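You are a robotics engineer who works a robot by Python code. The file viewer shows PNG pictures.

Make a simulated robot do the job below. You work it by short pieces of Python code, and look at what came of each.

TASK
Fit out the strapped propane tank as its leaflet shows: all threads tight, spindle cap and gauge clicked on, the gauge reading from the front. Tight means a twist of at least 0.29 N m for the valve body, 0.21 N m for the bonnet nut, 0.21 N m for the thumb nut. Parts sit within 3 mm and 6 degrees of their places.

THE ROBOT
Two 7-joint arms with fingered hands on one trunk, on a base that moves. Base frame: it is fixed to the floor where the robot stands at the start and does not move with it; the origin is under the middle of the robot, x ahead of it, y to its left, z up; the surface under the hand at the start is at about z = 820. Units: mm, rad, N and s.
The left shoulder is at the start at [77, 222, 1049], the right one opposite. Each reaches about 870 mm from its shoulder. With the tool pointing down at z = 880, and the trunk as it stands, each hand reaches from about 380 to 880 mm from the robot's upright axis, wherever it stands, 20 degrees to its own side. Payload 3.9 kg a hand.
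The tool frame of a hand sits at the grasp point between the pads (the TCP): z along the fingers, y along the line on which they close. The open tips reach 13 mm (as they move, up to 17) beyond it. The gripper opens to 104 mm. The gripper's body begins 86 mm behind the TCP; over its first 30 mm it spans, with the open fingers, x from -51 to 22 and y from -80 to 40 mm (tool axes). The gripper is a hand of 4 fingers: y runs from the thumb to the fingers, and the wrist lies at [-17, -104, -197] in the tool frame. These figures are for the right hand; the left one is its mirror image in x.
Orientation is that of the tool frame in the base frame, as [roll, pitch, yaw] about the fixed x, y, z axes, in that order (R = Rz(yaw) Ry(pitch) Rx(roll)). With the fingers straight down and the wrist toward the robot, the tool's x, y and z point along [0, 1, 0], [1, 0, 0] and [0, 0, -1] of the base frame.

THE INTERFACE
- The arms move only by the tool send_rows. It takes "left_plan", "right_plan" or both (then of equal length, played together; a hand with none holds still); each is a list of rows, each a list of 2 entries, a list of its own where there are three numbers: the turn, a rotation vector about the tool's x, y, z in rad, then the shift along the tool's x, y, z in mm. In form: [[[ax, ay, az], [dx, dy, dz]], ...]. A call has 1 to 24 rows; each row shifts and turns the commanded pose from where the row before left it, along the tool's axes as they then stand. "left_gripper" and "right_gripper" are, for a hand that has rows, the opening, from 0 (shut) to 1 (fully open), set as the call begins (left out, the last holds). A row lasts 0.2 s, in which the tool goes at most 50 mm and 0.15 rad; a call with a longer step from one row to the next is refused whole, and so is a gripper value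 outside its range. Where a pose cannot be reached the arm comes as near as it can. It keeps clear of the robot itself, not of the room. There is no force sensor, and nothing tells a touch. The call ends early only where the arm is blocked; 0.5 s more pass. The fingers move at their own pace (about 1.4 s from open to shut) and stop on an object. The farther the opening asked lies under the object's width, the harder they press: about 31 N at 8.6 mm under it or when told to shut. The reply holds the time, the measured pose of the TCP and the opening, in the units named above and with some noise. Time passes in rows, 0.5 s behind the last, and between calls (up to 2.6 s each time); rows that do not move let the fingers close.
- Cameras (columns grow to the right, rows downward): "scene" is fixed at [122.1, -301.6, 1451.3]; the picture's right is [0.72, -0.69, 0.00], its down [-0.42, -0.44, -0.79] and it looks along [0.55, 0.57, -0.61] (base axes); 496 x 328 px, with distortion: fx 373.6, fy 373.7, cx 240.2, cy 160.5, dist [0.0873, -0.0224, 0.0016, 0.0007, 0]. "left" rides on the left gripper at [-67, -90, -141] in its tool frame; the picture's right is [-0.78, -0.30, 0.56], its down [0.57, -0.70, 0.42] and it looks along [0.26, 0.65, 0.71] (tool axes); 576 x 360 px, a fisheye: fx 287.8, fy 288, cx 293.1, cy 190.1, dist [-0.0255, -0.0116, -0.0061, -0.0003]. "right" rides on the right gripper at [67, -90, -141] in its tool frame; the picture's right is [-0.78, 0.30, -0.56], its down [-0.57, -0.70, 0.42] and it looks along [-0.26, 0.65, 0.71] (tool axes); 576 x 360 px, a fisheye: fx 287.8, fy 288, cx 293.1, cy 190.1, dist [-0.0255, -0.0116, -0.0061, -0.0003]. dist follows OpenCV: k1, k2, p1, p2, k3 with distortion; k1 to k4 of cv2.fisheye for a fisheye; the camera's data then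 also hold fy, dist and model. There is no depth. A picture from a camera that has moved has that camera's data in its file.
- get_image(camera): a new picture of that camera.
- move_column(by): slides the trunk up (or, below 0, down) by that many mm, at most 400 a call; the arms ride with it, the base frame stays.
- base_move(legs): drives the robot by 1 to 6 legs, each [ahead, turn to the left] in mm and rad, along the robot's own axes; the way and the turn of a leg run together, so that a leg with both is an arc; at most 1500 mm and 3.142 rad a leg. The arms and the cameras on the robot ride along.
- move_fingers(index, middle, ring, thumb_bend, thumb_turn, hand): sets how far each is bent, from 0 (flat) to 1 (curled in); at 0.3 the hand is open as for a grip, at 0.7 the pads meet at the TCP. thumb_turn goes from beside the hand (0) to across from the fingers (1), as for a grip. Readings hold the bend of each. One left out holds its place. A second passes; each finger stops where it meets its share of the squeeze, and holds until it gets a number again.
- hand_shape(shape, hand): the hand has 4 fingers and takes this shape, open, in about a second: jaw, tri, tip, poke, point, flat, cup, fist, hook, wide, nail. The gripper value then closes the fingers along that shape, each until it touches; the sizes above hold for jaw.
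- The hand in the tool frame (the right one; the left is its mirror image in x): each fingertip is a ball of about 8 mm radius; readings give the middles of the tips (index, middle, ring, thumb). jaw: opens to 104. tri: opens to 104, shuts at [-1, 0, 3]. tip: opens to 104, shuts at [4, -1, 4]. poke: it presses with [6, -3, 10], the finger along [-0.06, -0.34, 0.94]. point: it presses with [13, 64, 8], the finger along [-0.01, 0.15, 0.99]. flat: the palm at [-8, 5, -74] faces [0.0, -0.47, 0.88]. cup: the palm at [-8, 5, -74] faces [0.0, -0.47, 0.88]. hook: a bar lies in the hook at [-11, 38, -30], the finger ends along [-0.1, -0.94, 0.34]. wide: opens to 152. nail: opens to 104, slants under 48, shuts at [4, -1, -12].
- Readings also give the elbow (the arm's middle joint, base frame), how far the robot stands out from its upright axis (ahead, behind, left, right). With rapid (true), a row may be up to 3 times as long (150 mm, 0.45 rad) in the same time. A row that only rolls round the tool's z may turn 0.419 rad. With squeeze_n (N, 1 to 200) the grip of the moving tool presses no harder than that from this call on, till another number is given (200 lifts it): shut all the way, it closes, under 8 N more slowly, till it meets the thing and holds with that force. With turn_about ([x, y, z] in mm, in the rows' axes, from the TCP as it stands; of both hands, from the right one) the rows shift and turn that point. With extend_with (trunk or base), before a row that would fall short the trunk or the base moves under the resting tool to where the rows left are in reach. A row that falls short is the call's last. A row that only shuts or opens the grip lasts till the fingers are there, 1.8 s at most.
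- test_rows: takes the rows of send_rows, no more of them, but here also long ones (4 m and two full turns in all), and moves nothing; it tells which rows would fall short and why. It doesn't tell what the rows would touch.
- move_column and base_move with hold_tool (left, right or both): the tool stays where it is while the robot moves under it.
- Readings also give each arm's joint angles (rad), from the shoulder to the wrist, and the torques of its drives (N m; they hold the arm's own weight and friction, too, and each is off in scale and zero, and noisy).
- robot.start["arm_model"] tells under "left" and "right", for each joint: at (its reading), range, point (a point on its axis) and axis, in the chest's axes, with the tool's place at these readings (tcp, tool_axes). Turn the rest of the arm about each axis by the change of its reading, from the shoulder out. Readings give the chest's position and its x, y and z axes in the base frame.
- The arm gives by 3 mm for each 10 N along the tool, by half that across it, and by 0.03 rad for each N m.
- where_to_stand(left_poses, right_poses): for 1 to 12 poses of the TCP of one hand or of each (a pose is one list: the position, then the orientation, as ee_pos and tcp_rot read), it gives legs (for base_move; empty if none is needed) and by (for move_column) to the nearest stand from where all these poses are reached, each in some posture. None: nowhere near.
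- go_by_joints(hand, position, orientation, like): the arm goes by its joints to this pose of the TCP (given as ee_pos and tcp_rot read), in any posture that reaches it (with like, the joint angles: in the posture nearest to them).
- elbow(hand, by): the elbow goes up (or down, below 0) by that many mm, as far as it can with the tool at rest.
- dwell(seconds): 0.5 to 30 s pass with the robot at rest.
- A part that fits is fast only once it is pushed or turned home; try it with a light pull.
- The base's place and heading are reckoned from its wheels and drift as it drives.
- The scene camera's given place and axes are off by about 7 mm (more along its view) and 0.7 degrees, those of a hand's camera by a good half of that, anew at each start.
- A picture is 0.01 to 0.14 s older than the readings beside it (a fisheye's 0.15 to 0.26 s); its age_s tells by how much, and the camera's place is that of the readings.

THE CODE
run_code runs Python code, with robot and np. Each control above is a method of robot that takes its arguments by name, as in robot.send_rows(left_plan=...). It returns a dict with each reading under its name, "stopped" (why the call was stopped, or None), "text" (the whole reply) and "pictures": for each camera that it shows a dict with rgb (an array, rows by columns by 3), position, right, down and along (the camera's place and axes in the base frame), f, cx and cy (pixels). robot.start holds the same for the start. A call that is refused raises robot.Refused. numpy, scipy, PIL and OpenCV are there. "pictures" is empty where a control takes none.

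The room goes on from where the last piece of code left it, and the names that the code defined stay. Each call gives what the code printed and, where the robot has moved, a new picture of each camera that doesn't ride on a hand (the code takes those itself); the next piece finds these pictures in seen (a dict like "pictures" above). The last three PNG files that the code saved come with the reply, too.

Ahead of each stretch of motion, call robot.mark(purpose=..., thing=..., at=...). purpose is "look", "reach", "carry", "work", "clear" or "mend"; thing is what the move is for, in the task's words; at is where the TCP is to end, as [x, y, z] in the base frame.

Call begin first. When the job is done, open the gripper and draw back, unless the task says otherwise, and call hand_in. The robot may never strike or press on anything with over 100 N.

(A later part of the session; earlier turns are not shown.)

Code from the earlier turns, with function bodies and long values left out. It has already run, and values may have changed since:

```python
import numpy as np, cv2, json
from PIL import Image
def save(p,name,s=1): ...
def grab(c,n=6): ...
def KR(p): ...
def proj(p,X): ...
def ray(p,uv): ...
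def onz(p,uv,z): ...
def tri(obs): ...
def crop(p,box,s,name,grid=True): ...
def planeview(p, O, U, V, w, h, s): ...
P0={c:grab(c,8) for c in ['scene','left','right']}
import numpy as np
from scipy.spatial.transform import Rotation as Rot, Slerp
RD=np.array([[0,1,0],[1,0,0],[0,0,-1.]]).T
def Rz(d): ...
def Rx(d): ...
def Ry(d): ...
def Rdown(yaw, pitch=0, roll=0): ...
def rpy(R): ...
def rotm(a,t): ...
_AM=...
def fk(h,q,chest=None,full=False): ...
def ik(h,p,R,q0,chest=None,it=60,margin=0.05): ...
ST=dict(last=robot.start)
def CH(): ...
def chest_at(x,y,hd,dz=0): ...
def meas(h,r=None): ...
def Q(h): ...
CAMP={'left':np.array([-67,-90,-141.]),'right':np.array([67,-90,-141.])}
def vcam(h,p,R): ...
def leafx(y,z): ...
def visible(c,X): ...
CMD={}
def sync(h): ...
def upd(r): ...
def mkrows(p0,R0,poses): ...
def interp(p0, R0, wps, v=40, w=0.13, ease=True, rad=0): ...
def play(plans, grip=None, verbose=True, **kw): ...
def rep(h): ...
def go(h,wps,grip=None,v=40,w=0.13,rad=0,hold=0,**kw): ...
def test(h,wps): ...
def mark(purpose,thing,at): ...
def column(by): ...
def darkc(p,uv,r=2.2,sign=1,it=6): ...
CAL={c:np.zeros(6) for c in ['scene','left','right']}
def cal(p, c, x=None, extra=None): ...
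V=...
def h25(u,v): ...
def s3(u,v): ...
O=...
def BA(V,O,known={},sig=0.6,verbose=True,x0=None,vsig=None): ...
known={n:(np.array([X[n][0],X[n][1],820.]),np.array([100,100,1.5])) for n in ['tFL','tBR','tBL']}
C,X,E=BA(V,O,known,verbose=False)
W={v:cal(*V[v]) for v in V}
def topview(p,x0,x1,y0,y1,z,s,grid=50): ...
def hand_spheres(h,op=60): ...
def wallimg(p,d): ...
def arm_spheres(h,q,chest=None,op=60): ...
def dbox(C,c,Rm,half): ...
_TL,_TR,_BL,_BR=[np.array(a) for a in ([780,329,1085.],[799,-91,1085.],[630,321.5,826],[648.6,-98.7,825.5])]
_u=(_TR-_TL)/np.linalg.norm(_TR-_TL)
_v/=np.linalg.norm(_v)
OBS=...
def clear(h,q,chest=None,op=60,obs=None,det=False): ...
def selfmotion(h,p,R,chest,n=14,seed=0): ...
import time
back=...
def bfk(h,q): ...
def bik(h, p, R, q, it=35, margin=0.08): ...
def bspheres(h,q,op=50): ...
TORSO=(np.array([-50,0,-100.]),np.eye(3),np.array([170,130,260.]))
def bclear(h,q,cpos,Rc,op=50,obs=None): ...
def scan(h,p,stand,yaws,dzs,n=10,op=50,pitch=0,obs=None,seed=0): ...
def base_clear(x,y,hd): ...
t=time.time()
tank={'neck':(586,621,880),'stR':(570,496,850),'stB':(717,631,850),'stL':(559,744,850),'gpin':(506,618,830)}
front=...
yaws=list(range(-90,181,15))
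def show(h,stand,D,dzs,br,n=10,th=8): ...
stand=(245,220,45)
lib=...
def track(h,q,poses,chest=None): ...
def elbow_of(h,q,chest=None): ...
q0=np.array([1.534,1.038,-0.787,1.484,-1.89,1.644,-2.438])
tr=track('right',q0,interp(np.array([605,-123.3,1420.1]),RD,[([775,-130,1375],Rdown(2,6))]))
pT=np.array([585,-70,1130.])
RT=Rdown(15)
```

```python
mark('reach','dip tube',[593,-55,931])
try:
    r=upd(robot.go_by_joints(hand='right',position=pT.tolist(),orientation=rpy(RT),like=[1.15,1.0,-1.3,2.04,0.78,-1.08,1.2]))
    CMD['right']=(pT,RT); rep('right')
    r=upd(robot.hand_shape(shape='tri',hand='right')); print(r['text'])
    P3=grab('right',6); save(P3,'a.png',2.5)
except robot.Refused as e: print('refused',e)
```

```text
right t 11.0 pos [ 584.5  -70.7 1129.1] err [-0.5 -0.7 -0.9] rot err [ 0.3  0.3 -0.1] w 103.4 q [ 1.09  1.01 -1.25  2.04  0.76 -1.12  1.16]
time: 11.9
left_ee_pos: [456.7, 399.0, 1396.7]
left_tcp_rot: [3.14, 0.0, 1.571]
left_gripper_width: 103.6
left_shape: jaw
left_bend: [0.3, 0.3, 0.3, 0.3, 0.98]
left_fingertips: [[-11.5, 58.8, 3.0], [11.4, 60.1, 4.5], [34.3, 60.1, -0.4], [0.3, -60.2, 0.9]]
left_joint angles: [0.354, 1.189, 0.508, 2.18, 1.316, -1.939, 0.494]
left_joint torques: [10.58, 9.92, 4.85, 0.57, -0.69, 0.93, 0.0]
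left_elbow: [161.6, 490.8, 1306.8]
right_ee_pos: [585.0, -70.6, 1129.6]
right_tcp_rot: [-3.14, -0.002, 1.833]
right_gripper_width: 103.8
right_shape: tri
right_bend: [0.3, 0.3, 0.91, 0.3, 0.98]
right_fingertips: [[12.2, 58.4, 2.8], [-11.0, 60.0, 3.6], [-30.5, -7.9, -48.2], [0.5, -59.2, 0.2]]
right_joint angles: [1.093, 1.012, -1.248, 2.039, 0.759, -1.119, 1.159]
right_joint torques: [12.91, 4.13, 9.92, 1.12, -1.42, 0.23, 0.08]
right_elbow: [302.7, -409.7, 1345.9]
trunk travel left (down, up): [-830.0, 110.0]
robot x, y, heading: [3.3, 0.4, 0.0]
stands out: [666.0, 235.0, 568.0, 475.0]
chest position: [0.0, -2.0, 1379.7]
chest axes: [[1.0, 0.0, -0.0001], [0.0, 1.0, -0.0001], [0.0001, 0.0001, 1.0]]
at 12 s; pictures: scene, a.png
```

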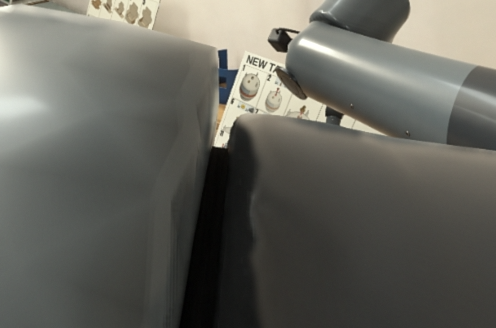

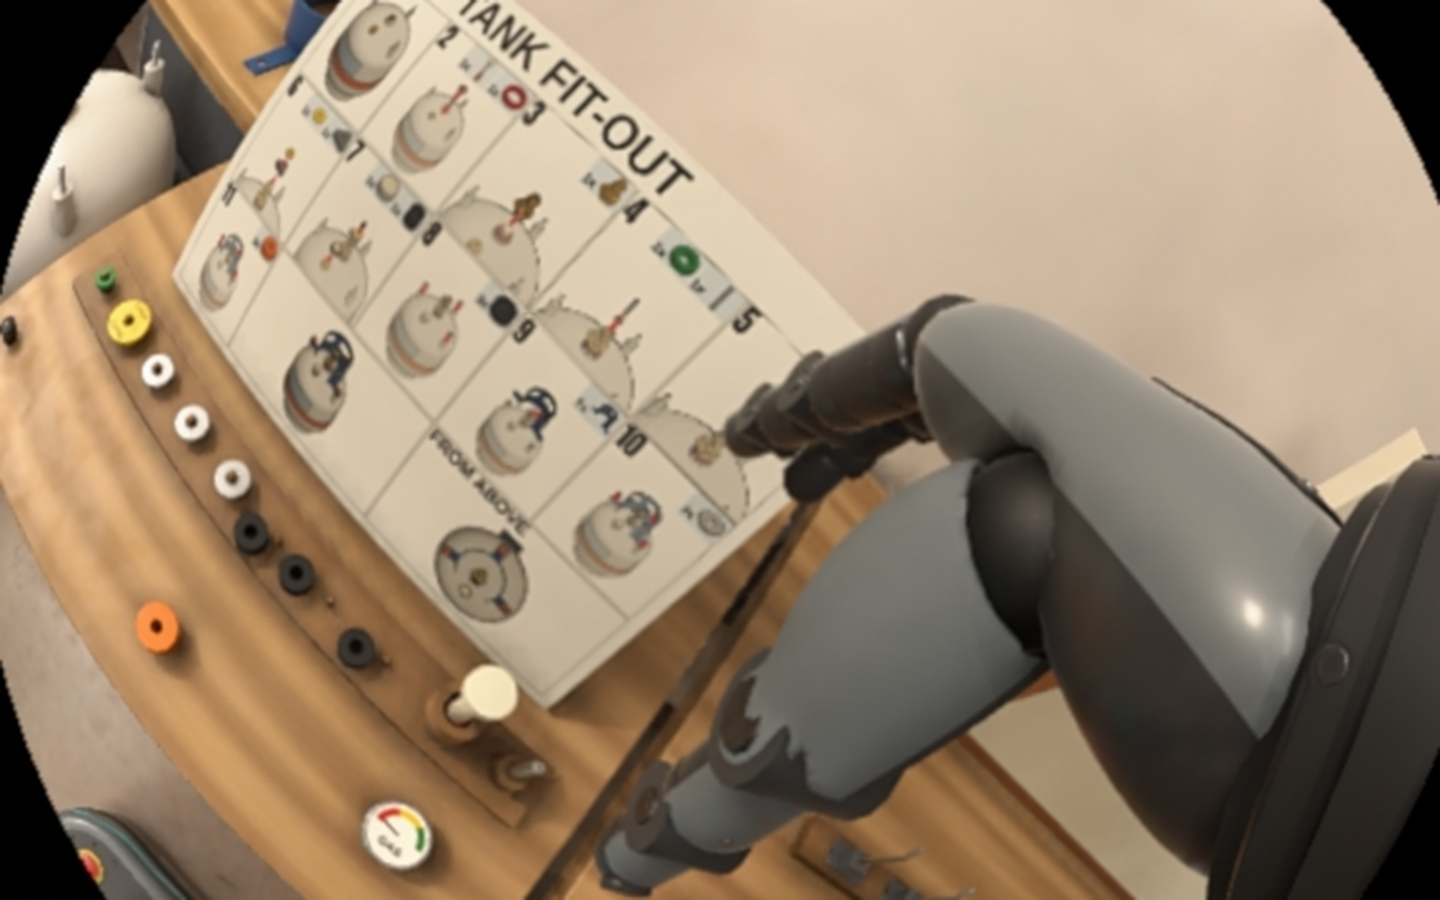

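```python
lib=r'''
def circ(c,r,n=(0,0,1),N=48):
    n=np.array(n,float);n/=np.linalg.norm(n);a=np.cross(n,[1,0,0.01]);a/=np.linalg.norm(a);b=np.cross(n,a);t=np.linspace(0,2*np.pi,N+1)[:,None]
    return np.array(c,float)+r*(a*np.cos(t)+b*np.sin(t))
def ball(p,c,r): return circ(c,r,np.array(c)-p['position'])
def toolpose(p,h):
    # tool pose from an uncalibrated picture's camera data
    K,Rc=KR(p); U,S_,Vt=np.linalg.svd(CAMR0[h]); R=Rc.T@(U@Vt); return p['position']-R@CAMP[h],R
def tips(h,p=None):
    t,R=meas(h) if p is None else toolpose(p,h); return t+np.array(ST['last'][h+'_fingertips'])@R.T
def view(p,center,half,s,curves=(),name=None,pts=()):
    uv=proj(p,center)[0] if len(center)==3 else np.array(center); x0,y0=int(round(uv[0]-half)),int(round(uv[1]-half))
    im=crop(p,(x0,y0,x0+2*half,y0+2*half),s,None).copy()
    cols=[(0,255,0),(255,0,255),(0,160,255),(255,60,60)]
    for i,cv_ in enumerate(curves):
        u=(proj(p,cv_)-[x0,y0])*s
        for a in u: cv2.circle(im,tuple(np.round(a*16).astype(int).tolist()),14,cols[i%4],-1,cv2.LINE_AA,4)
    for X_ in pts:
        a=(proj(p,X_)[0]-[x0,y0])*s; cv2.drawMarker(im,(int(round(a[0])),int(round(a[1]))),(255,0,0),cv2.MARKER_CROSS,12,1)
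    if name: Image.fromarray(im).save(name)
    return im
def sheet(ims,name,cols=2):
    while len(ims)%cols: ims=ims+[np.zeros_like(ims[0])]
    Image.fromarray(np.vstack([np.hstack(ims[i:i+cols]) for i in range(0,len(ims),cols)])).save(name)
'''
open('lib8.py','w').write(lib); exec(lib)
CAMR0={}
for h in ['left','right']:
    p=robot.start['pictures'].get(h) if h in robot.start['pictures'] else None
# nominal camera axes in the tool frame, from the readings
Rt=meas('right')[1]; print((KR(P3)[1]@Rt).round(4), Rt.T@(P3['position']-meas('right')[0]))
Rt=meas('right',robot.start)[1]; print((KR(P0['right'])[1]@Rt).round(4), Rt.T@(P0['right']['position']-meas('right',robot.start)[0]))
Rt=meas('left',robot.start)[1]; print((KR(P0['left'])[1]@Rt).round(4), Rt.T@(P0['left']['position']-meas('left',robot.start)[0]))
a=np.array([robot.get_image(camera='right')['pictures']['right']['position'] for i in range(6)]); print(a.std(0),a)
print(tri([(cal(P3,'right'),h25(490,692)),(W['R0'],O['tube']['R0']),(W['L0'],O['tube']['L0']),(W['S'],O['tube']['S'])]))
r=go('right',[([593,-55,975],Rdown(15))],grip=0.5)
print(r['right_fingertips'],r['right_bend'])
P4=grab('right',6); save(P4,'a.png',2.5)
```

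```text
[[-0.7765  0.2947 -0.557 ]
 [-0.5713 -0.7022  0.4249]
 [-0.2659  0.6481  0.7136]] [  66.95332486  -89.70013561 -140.52369181]
[[-0.7757  0.2959 -0.5574]
 [-0.5723 -0.7022  0.4236]
 [-0.2661  0.6476  0.714 ]] [  68.75823924  -91.10325712 -139.68532879]
[[-0.776  -0.2971  0.5564]
 [ 0.5726 -0.7018  0.4238]
 [ 0.2646  0.6474  0.7147]] [ -67.18160692  -90.08948416 -140.84365991]
[0.00000000e+00 3.55271368e-15 2.27373675e-13] [[ 481.3  -29.4 1270.4]
 [ 481.3  -29.4 1270.4]
 [ 481.3  -29.4 1270.4]
 [ 481.3  -29.4 1270.4]
 [ 481.3  -29.4 1270.4]
 [ 481.3  -29.4 1270.4]]
(array([593.10381037, -55.39548236, 937.55250008]), [[-1.1, -1.1], [0.5, 0.4], [0.1, -0.3], [0.3, 0.3]])
right t 13.4 pos [592.7 -54.7 974.5] err [-0.3  0.3 -0.5] rot err [0.1 0.2 0. ] w 51.9 q [ 0.92  0.79 -1.41  1.73  0.44 -0.91  1.25]
[[9.9, 34.3, 3.8], [-11.0, 33.4, 4.2], [-29.8, -6.5, -53.3], [0.0, -34.3, 3.4]] [0.5, 0.5, 0.95, 0.5, 1.0]
at 13 s; pictures: scene, a.png
```

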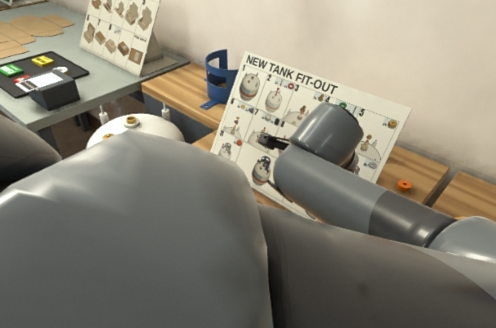

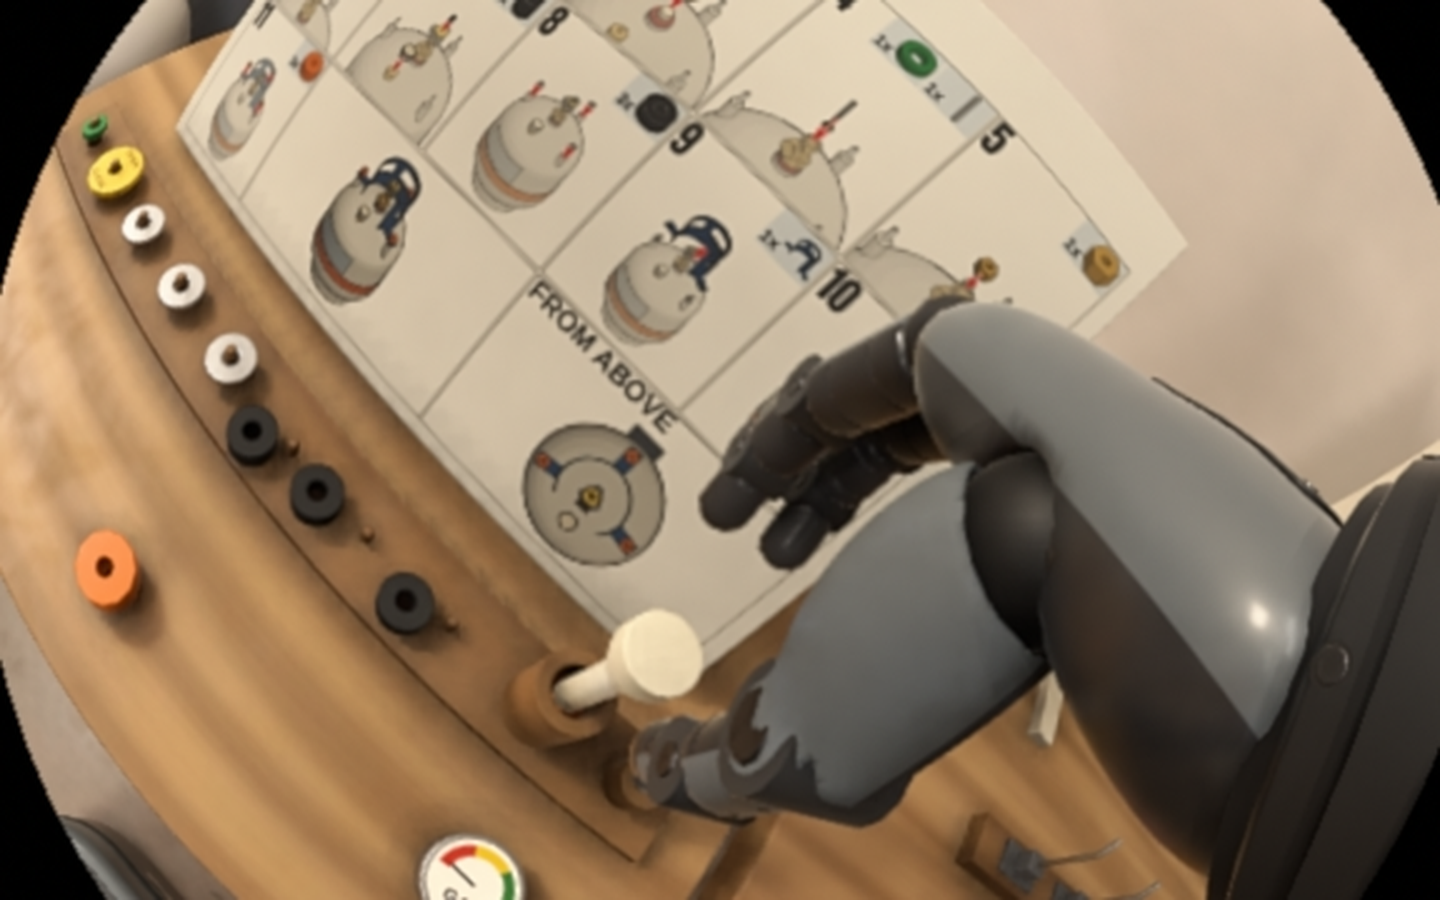

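```python
CAMR0={'right':np.array([[-0.776,0.2957,-0.557],[-0.572,-0.702,0.4243],[-0.2655,0.648,0.714]]),'left':np.array([[-0.776,-0.2957,0.557],[0.572,-0.702,0.4243],[0.2655,0.648,0.714]])}
t,R=toolpose(P4,'right'); print(t.round(2),np.degrees(Rot.from_matrix(R@CMD['right'][1].T).as_rotvec()).round(2),meas('right')[0])
W3,W4=cal(P3,'right'),cal(P4,'right')
T=tips('right',P4)
view(W4,(295,245),75,8,[ball(W4,c,8) for c in T[[0,1,3]]]+[circ([593.1,-55.4,937.5],13.5)],'a.png')
def leaf(p,a0,a1,b0,b1,s): return planeview(p,_TL+_u*a0-_v*b0,_u,-_v,a1-a0,b1-b0,s)
sheet([leaf(W4,250,340,35,130,7),leaf(W['R0'],250,340,35,130,7),leaf(W3,90,180,35,130,7),leaf(W['L1'],90,180,35,130,7)],'b.png')
sheet([leaf(W4,90,420,205,300,4.5),leaf(W4,90,420,120,215,4.5)],'c.png',1)
```

```text
[592.36 -53.79 973.97] [0.1  0.14 0.04] [592.7 -54.7 974.5]
at 13 s; pictures: a.png, b.png, c.png
```

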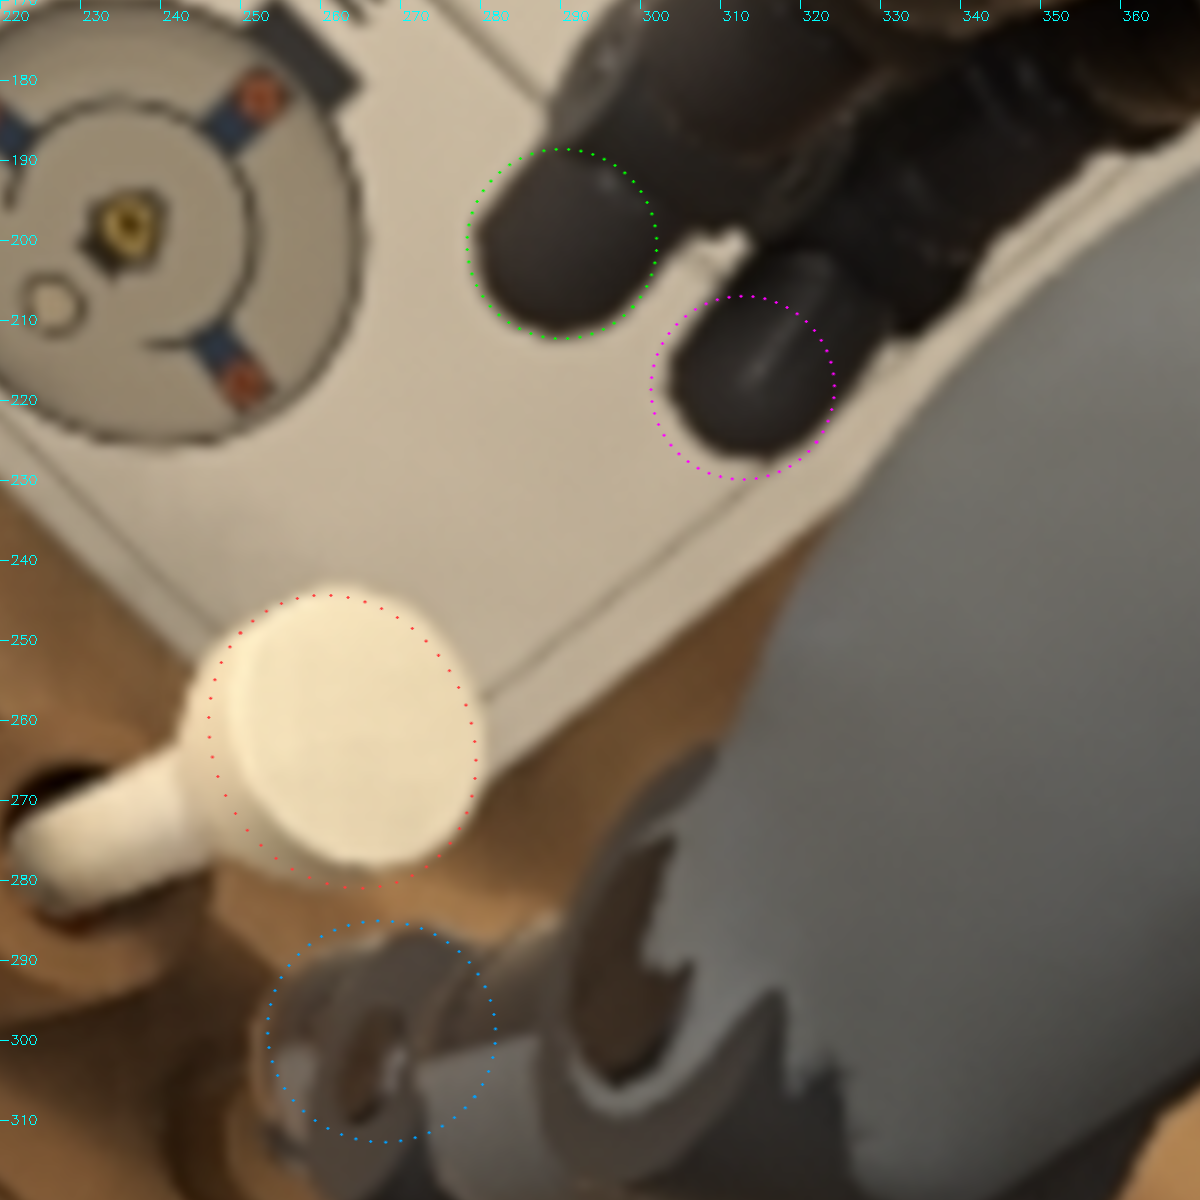

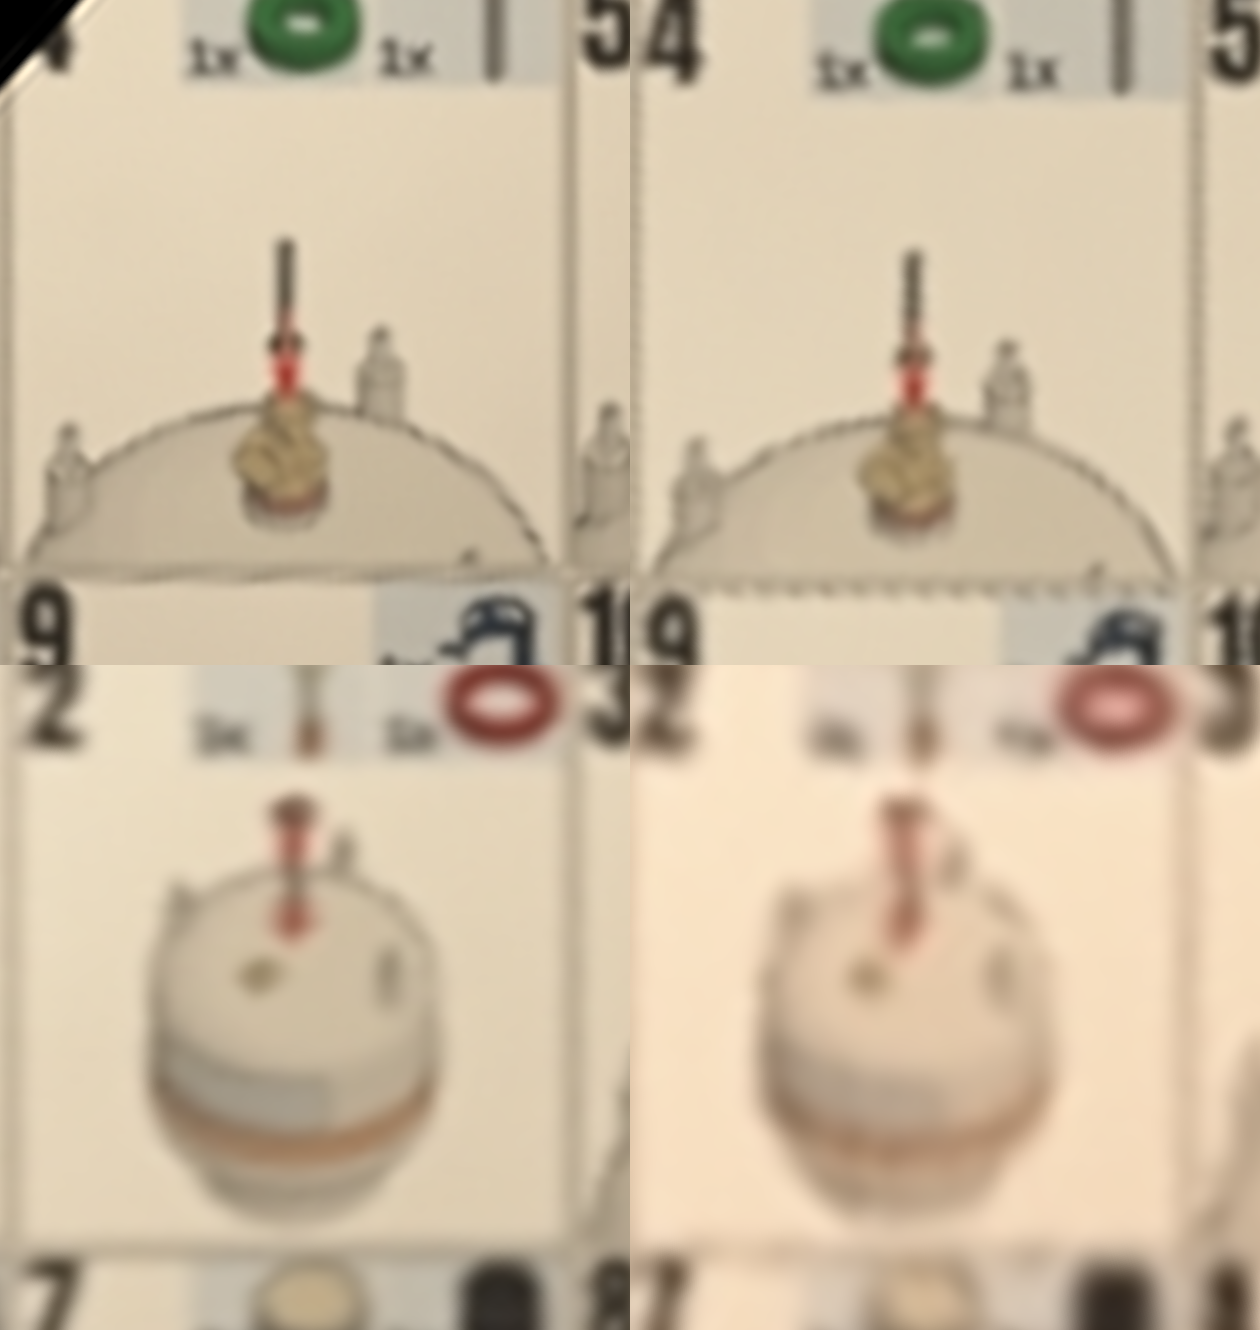

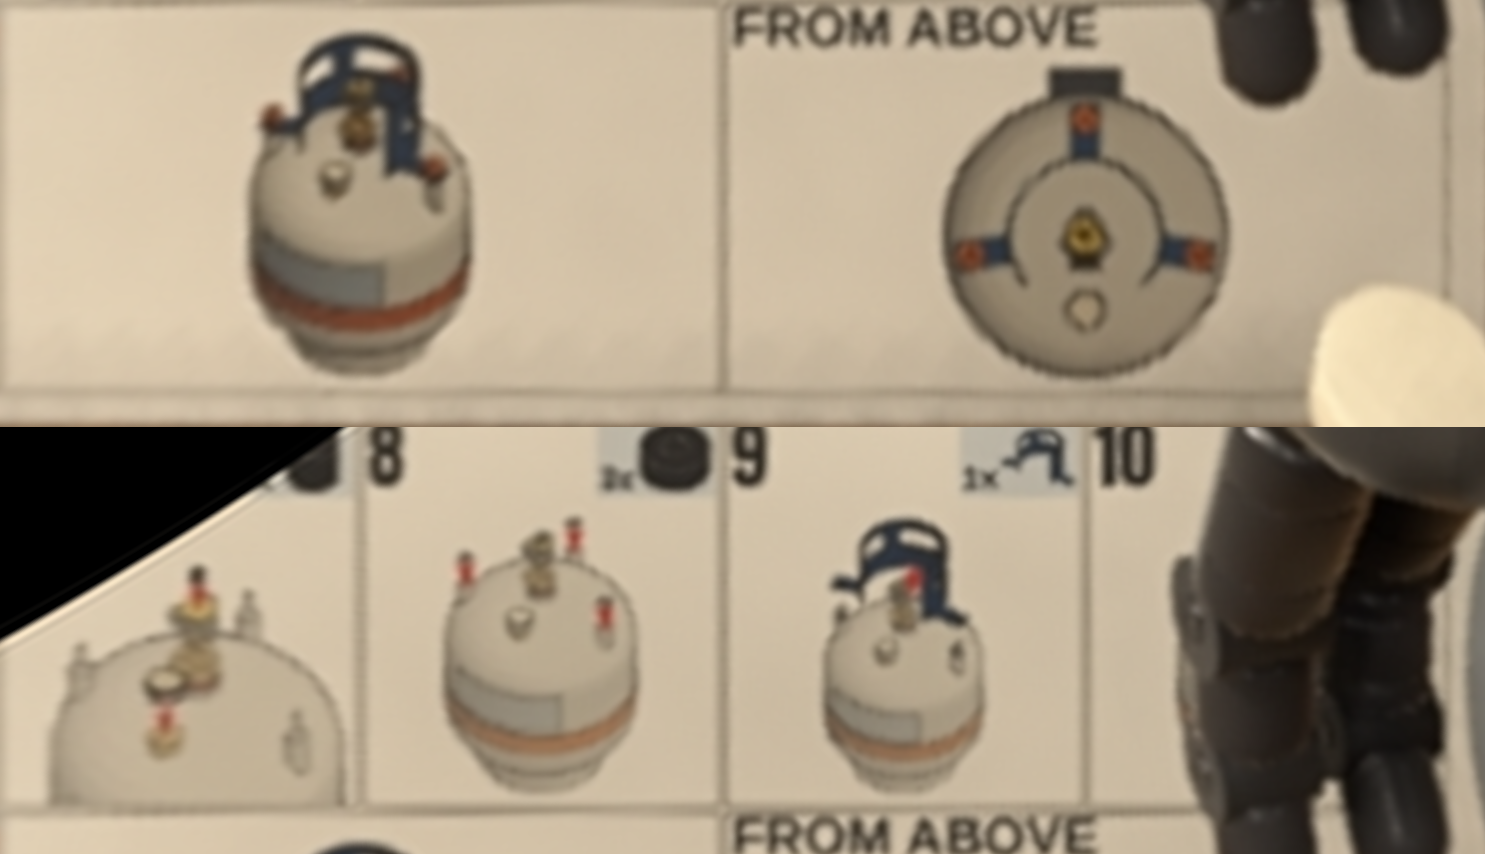

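```python
lib=r'''
def addview(name,p,h,pts={},auto=()):
    V[name]=(p,h); w=cal(p,h)
    for n,uv in pts.items(): O.setdefault(n,{})[name]=tuple(uv)
    for n in auto:
        uv=proj(w,X[n])[0]; r=max(2.2,3.6*288/np.linalg.norm(X[n]-w['position'])*1.25)
        u=darkc(p,uv,r,it=12); O[n][name]=tuple(u); print(n,(u-uv).round(1),end='; ')
    print()
def toolview(name,h,pts):
    V[name]=(dict(vcam(h,np.zeros(3),np.eye(3)),right=CAMR0[h][0],down=CAMR0[h][1],along=CAMR0[h][2]),h); VS[name]=[.005]*3+[.02]*3
    for i,(X_,uv) in enumerate(pts):
        O[name+str(i)]={name:tuple(uv)}; known[name+str(i)]=(np.array(X_,float),np.array([.6,.6,.6]))
VS={}
'''
open('lib9.py','w').write(lib); exec(lib)
addview('R3',P3,'right',{'tube':h25(490,692),'gauge':h25(397,834),'lBL':h25(173,274),'lBR':h25(549,708),'stR':h25(61,168),'stB':h25(156,43)},['s1','s2','s3','n1','footF','yellow'])
addview('R4',P4,'right',{'tube':(264.3,260.3),'lBL':h25(176,127),'lTR':h25(1188,244)},['s1','s2','s3','n1'])
toolview('TR','right',[([9.9,34.3,3.8],(289.7,200.0)),([-11,33.4,4.2],(314,217.2))])
C,X,E=BA(V,O,known,verbose=False,vsig=VS); CAL.update(C); print({c:C[c].round(2) for c in C})
for n in ['tube','gauge','n1','s1','s2','s3','stR','stB','neck']: print(n,X[n].round(1),{v:(proj(cal(*V[v]),X[n])[0]-O[n][v]).round(1).tolist() for v in O[n]})
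ims=[view(cal(*V[v]),X['tube']-[0,0,40],hh,600/2/hh,[circ(X['tube'],12.5),circ(X['tube']-[0,0,10],12.5)]) for v,hh in [('S',30),('L0',30),('R3',40),('R4',50)]]
sheet(ims,'a.png')
```

```text
s1 [1.1 1.1]; s2 [1.4 1.1]; s3 [1.8 0.9]; n1 [1.4 1.6]; footF [ 0.  -0.5]; yellow [1.3 1.1]; 
s1 [ 1.1 -0.7]; s2 [ 1.3 -1.6]; s3 [ 1.4 -0.7]; n1 [ 1.2 -0.3]; 
{'scene': array([-0.56,  1.23,  0.63,  5.97,  2.41,  6.88]), 'left': array([ 0.44,  0.28,  0.02,  1.59,  1.84, -2.4 ]), 'right': array([-0.2 ,  0.25, -0.06,  1.37, -0.33,  7.91])}
tube [595.5 -55.5 936.4] {'S': [-0.0, 0.1], 'L0': [-0.1, -0.0], 'L1': [0.7, 0.4], 'R0': [0.5, -0.7], 'R1': [0.4, 0.5], 'R3': [-0.6, -1.4], 'R4': [0.0, 0.9]}
gauge [519.2 -80.8 835.6] {'S': [-0.0, -0.2], 'L1': [-0.5, -0.0], 'R0': [0.8, -0.0], 'R1': [0.2, 0.3], 'R3': [-0.8, -0.6]}
n1 [489.1 101.7 835. ] {'S': [0.2, 0.1], 'L0': [0.1, 0.3], 'L1': [0.2, -0.3], 'R0': [0.4, -0.3], 'R1': [0.6, 0.4], 'R3': [-0.6, -1.1], 'R4': [-0.2, 0.5]}
s1 [576.3 108.6 836.7] {'S': [0.0, 0.1], 'L0': [-0.0, 0.2], 'R0': [0.7, -0.4], 'R1': [0.4, 0.4], 'R2': [-0.8, 0.3], 'R3': [-0.5, -0.8], 'R4': [-0.1, 0.5]}
s2 [583.8  69.9 837.9] {'S': [0.1, -0.2], 'L0': [0.2, 0.2], 'R0': [0.4, -0.7], 'R1': [0.5, 0.2], 'R2': [-0.1, 0.0], 'R3': [-0.7, -1.1], 'R4': [-0.1, 1.1]}
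s3 [582.6  12.6 838.4] {'S': [-0.2, -0.3], 'L0': [0.2, 0.3], 'R0': [1.1, -0.5], 'R1': [0.4, 0.4], 'R2': [-0.2, 0.1], 'R3': [-1.0, -0.7], 'R4': [0.0, 0.5]}
stR [573.1 495.5 842.1] {'S': [0.0, 0.5], 'L0': [-0.1, 0.0], 'R3': [-0.3, -0.8]}
stB [717.4 629.2 841.6] {'S': [0.4, -0.2], 'L1': [0.3, 0.3], 'R1': [-0.3, 0.1], 'R3': [0.1, -0.2]}
neck [588.2 619.4 842.9] {'S': [-0.2, 0.1], 'L1': [0.1, -0.3]}
at 13 s; pictures: a.png
```

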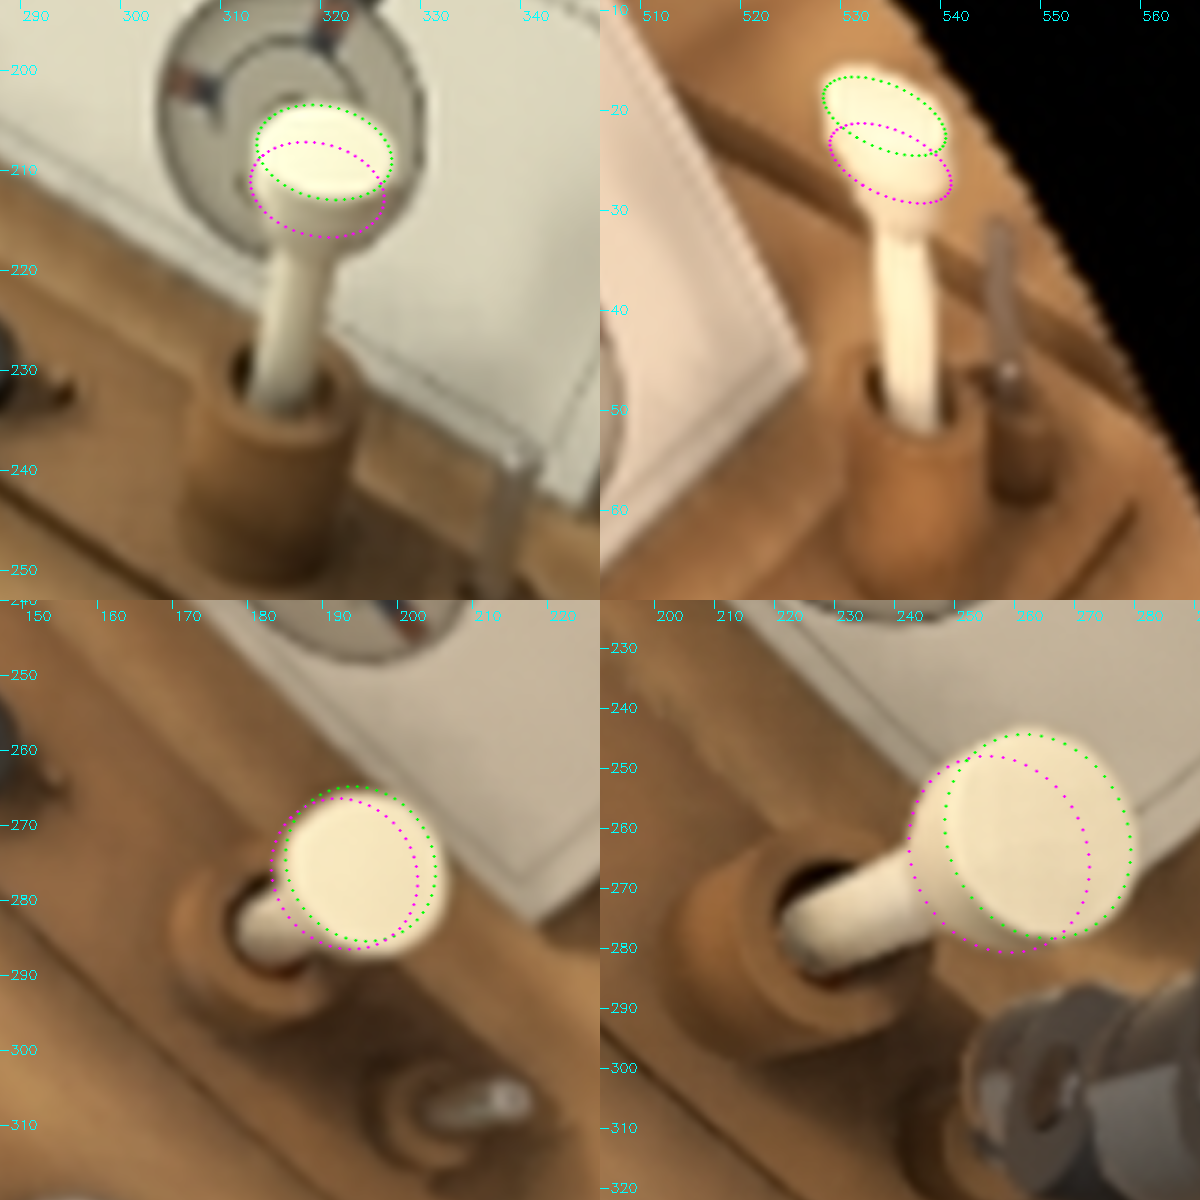

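```python
for v in V:
    if v not in VS: VS[v]=[.1]*3+[.8]*3
C,X,E=BA(V,O,known,verbose=False,vsig=VS); CAL.update(C); print({c:C[c].round(2) for c in C}); print({v:E[v].round(2) for v in E})
for n in ['tube','n1','s2']: print(n,X[n].round(1),{v:(proj(cal(*V[v],extra=E.get(v)),X[n])[0]-O[n][v]).round(1).tolist() for v in O[n]})
g=X['tube']+[0,0,-5]; R=Rdown(15); pg=g-R@np.array([-0.4,0,3.7]); print(pg)
r=go('right',[(pg,R)],v=20,grip=0.42)
r=go('right',[(pg,R)],grip=0.0,squeeze_n=14); print(r['right_fingertips'])
P5=grab('right',4); W5=cal(P5,'right')
view(W5,(280,250),70,7,[ball(W5,c,8) for c in tips('right',P5)[[0,1,3]]]+[circ(X['tube'],12.5)],'a.png')
```

```text
{'scene': array([-0.52,  1.11,  0.65,  6.44,  3.11,  4.8 ]), 'left': array([ 0.25,  0.16,  0.07,  1.92,  1.1 , -4.8 ]), 'right': array([-0.16,  0.19, -0.1 ,  1.49, -0.1 ,  6.34])}
{'L0': array([-0.03, -0.02,  0.06, -0.18,  0.33,  0.04]), 'R0': array([ 0.05,  0.06, -0.01,  0.75, -0.3 ,  0.03]), 'L1': array([ 0.04,  0.03, -0.06,  0.25, -0.28, -0.13]), 'R1': array([-0.01,  0.05, -0.05,  0.3 ,  0.4 ,  0.05]), 'R2': array([-0.02, -0.01,  0.  , -0.26, -0.05,  0.06]), 'R3': array([ 0.02, -0.07,  0.05, -0.56, -0.78, -0.02]), 'R4': array([-0.03, -0.03,  0.  , -0.26,  0.45, -0.01]), 'TR': array([-0.,  0.,  0.,  0.,  0.,  0.])}
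tube [594.6 -55.5 936.4] {'S': [-0.0, 0.2], 'L0': [-0.1, -0.3], 'L1': [0.6, 0.7], 'R0': [-0.2, -0.1], 'R1': [0.2, 0.2], 'R3': [0.3, -0.6], 'R4': [-0.0, 0.2]}
n1 [487.5 102.  835.5] {'S': [0.1, 0.1], 'L0': [0.2, 0.1], 'L1': [0.1, -0.0], 'R0': [0.0, 0.1], 'R1': [0.3, 0.0], 'R3': [-0.0, -0.2], 'R4': [-0.1, -0.1]}
s2 [582.5  70.4 838.1] {'S': [0.0, -0.2], 'L0': [0.2, -0.0], 'R0': [-0.1, -0.3], 'R1': [0.2, -0.1], 'R2': [-0.0, -0.1], 'R3': [-0.1, -0.3], 'R4': [-0.0, 0.6]}
[594.4879955  -55.06489124 935.05340581]
right t 14.3 pos [594.  -54.8 933.7] err [-0.5  0.3 -1.4] rot err [0.1 0.1 0. ] w 42.2 q [ 0.88  0.73 -1.44  1.61  0.38 -0.83  1.28]
right t 16.2 pos [594.2 -54.8 934.1] err [-0.3  0.3 -1. ] rot err [0.1 0.1 0. ] w 19.5 q [ 0.88  0.73 -1.44  1.61  0.38 -0.84  1.28]
[[7.6, 16.7, 4.5], [-10.3, 15.4, 2.3], [-30.2, -6.7, -58.8], [-0.1, -17.8, 1.8]]
at 16 s; pictures: scene, a.png
```

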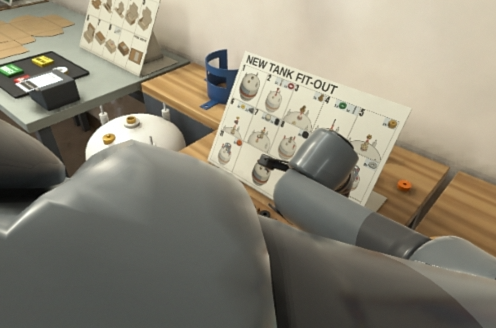

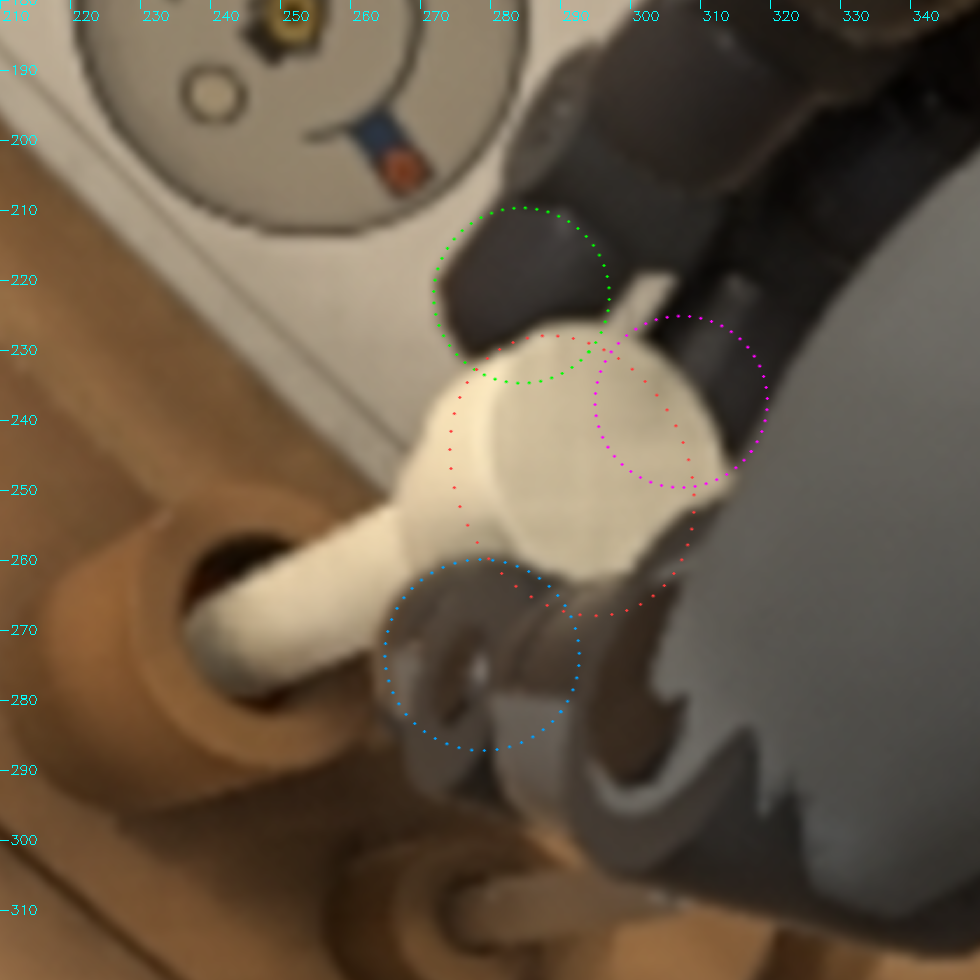

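```python
mark('carry','dip tube',[587,620,900])
r=go('right',[(pg+[0,0,55],R,14),(pg+[-20,0,150],R,35)]); print(r['right_fingertips'])
P6=grab('right',6); W6=cal(P6,'right'); save(P6,'b.png',2.5)
t6,R6=toolpose(P6,'right')
view(W6,(265,255),70,8,[circ(t6+R6@np.array([-.3,.4,-7]),12.5),circ(t6+R6@np.array([-.3,.4,100]),7.5)],'a.png')
```

```text
right t 18.3 pos [ 575.9  -55.4 1084.9] err [ 1.4 -0.3 -0.2] rot err [ 0.1  0.1 -0.1] w 19.5 q [ 1.03  0.95 -1.3   2.01  0.63 -1.1   1.22]
[[8.2, 14.8, 4.0], [-10.3, 15.4, 2.3], [-29.9, -5.3, -63.7], [-0.1, -17.8, 1.8]]
at 18 s; pictures: scene, b.png, a.png
```

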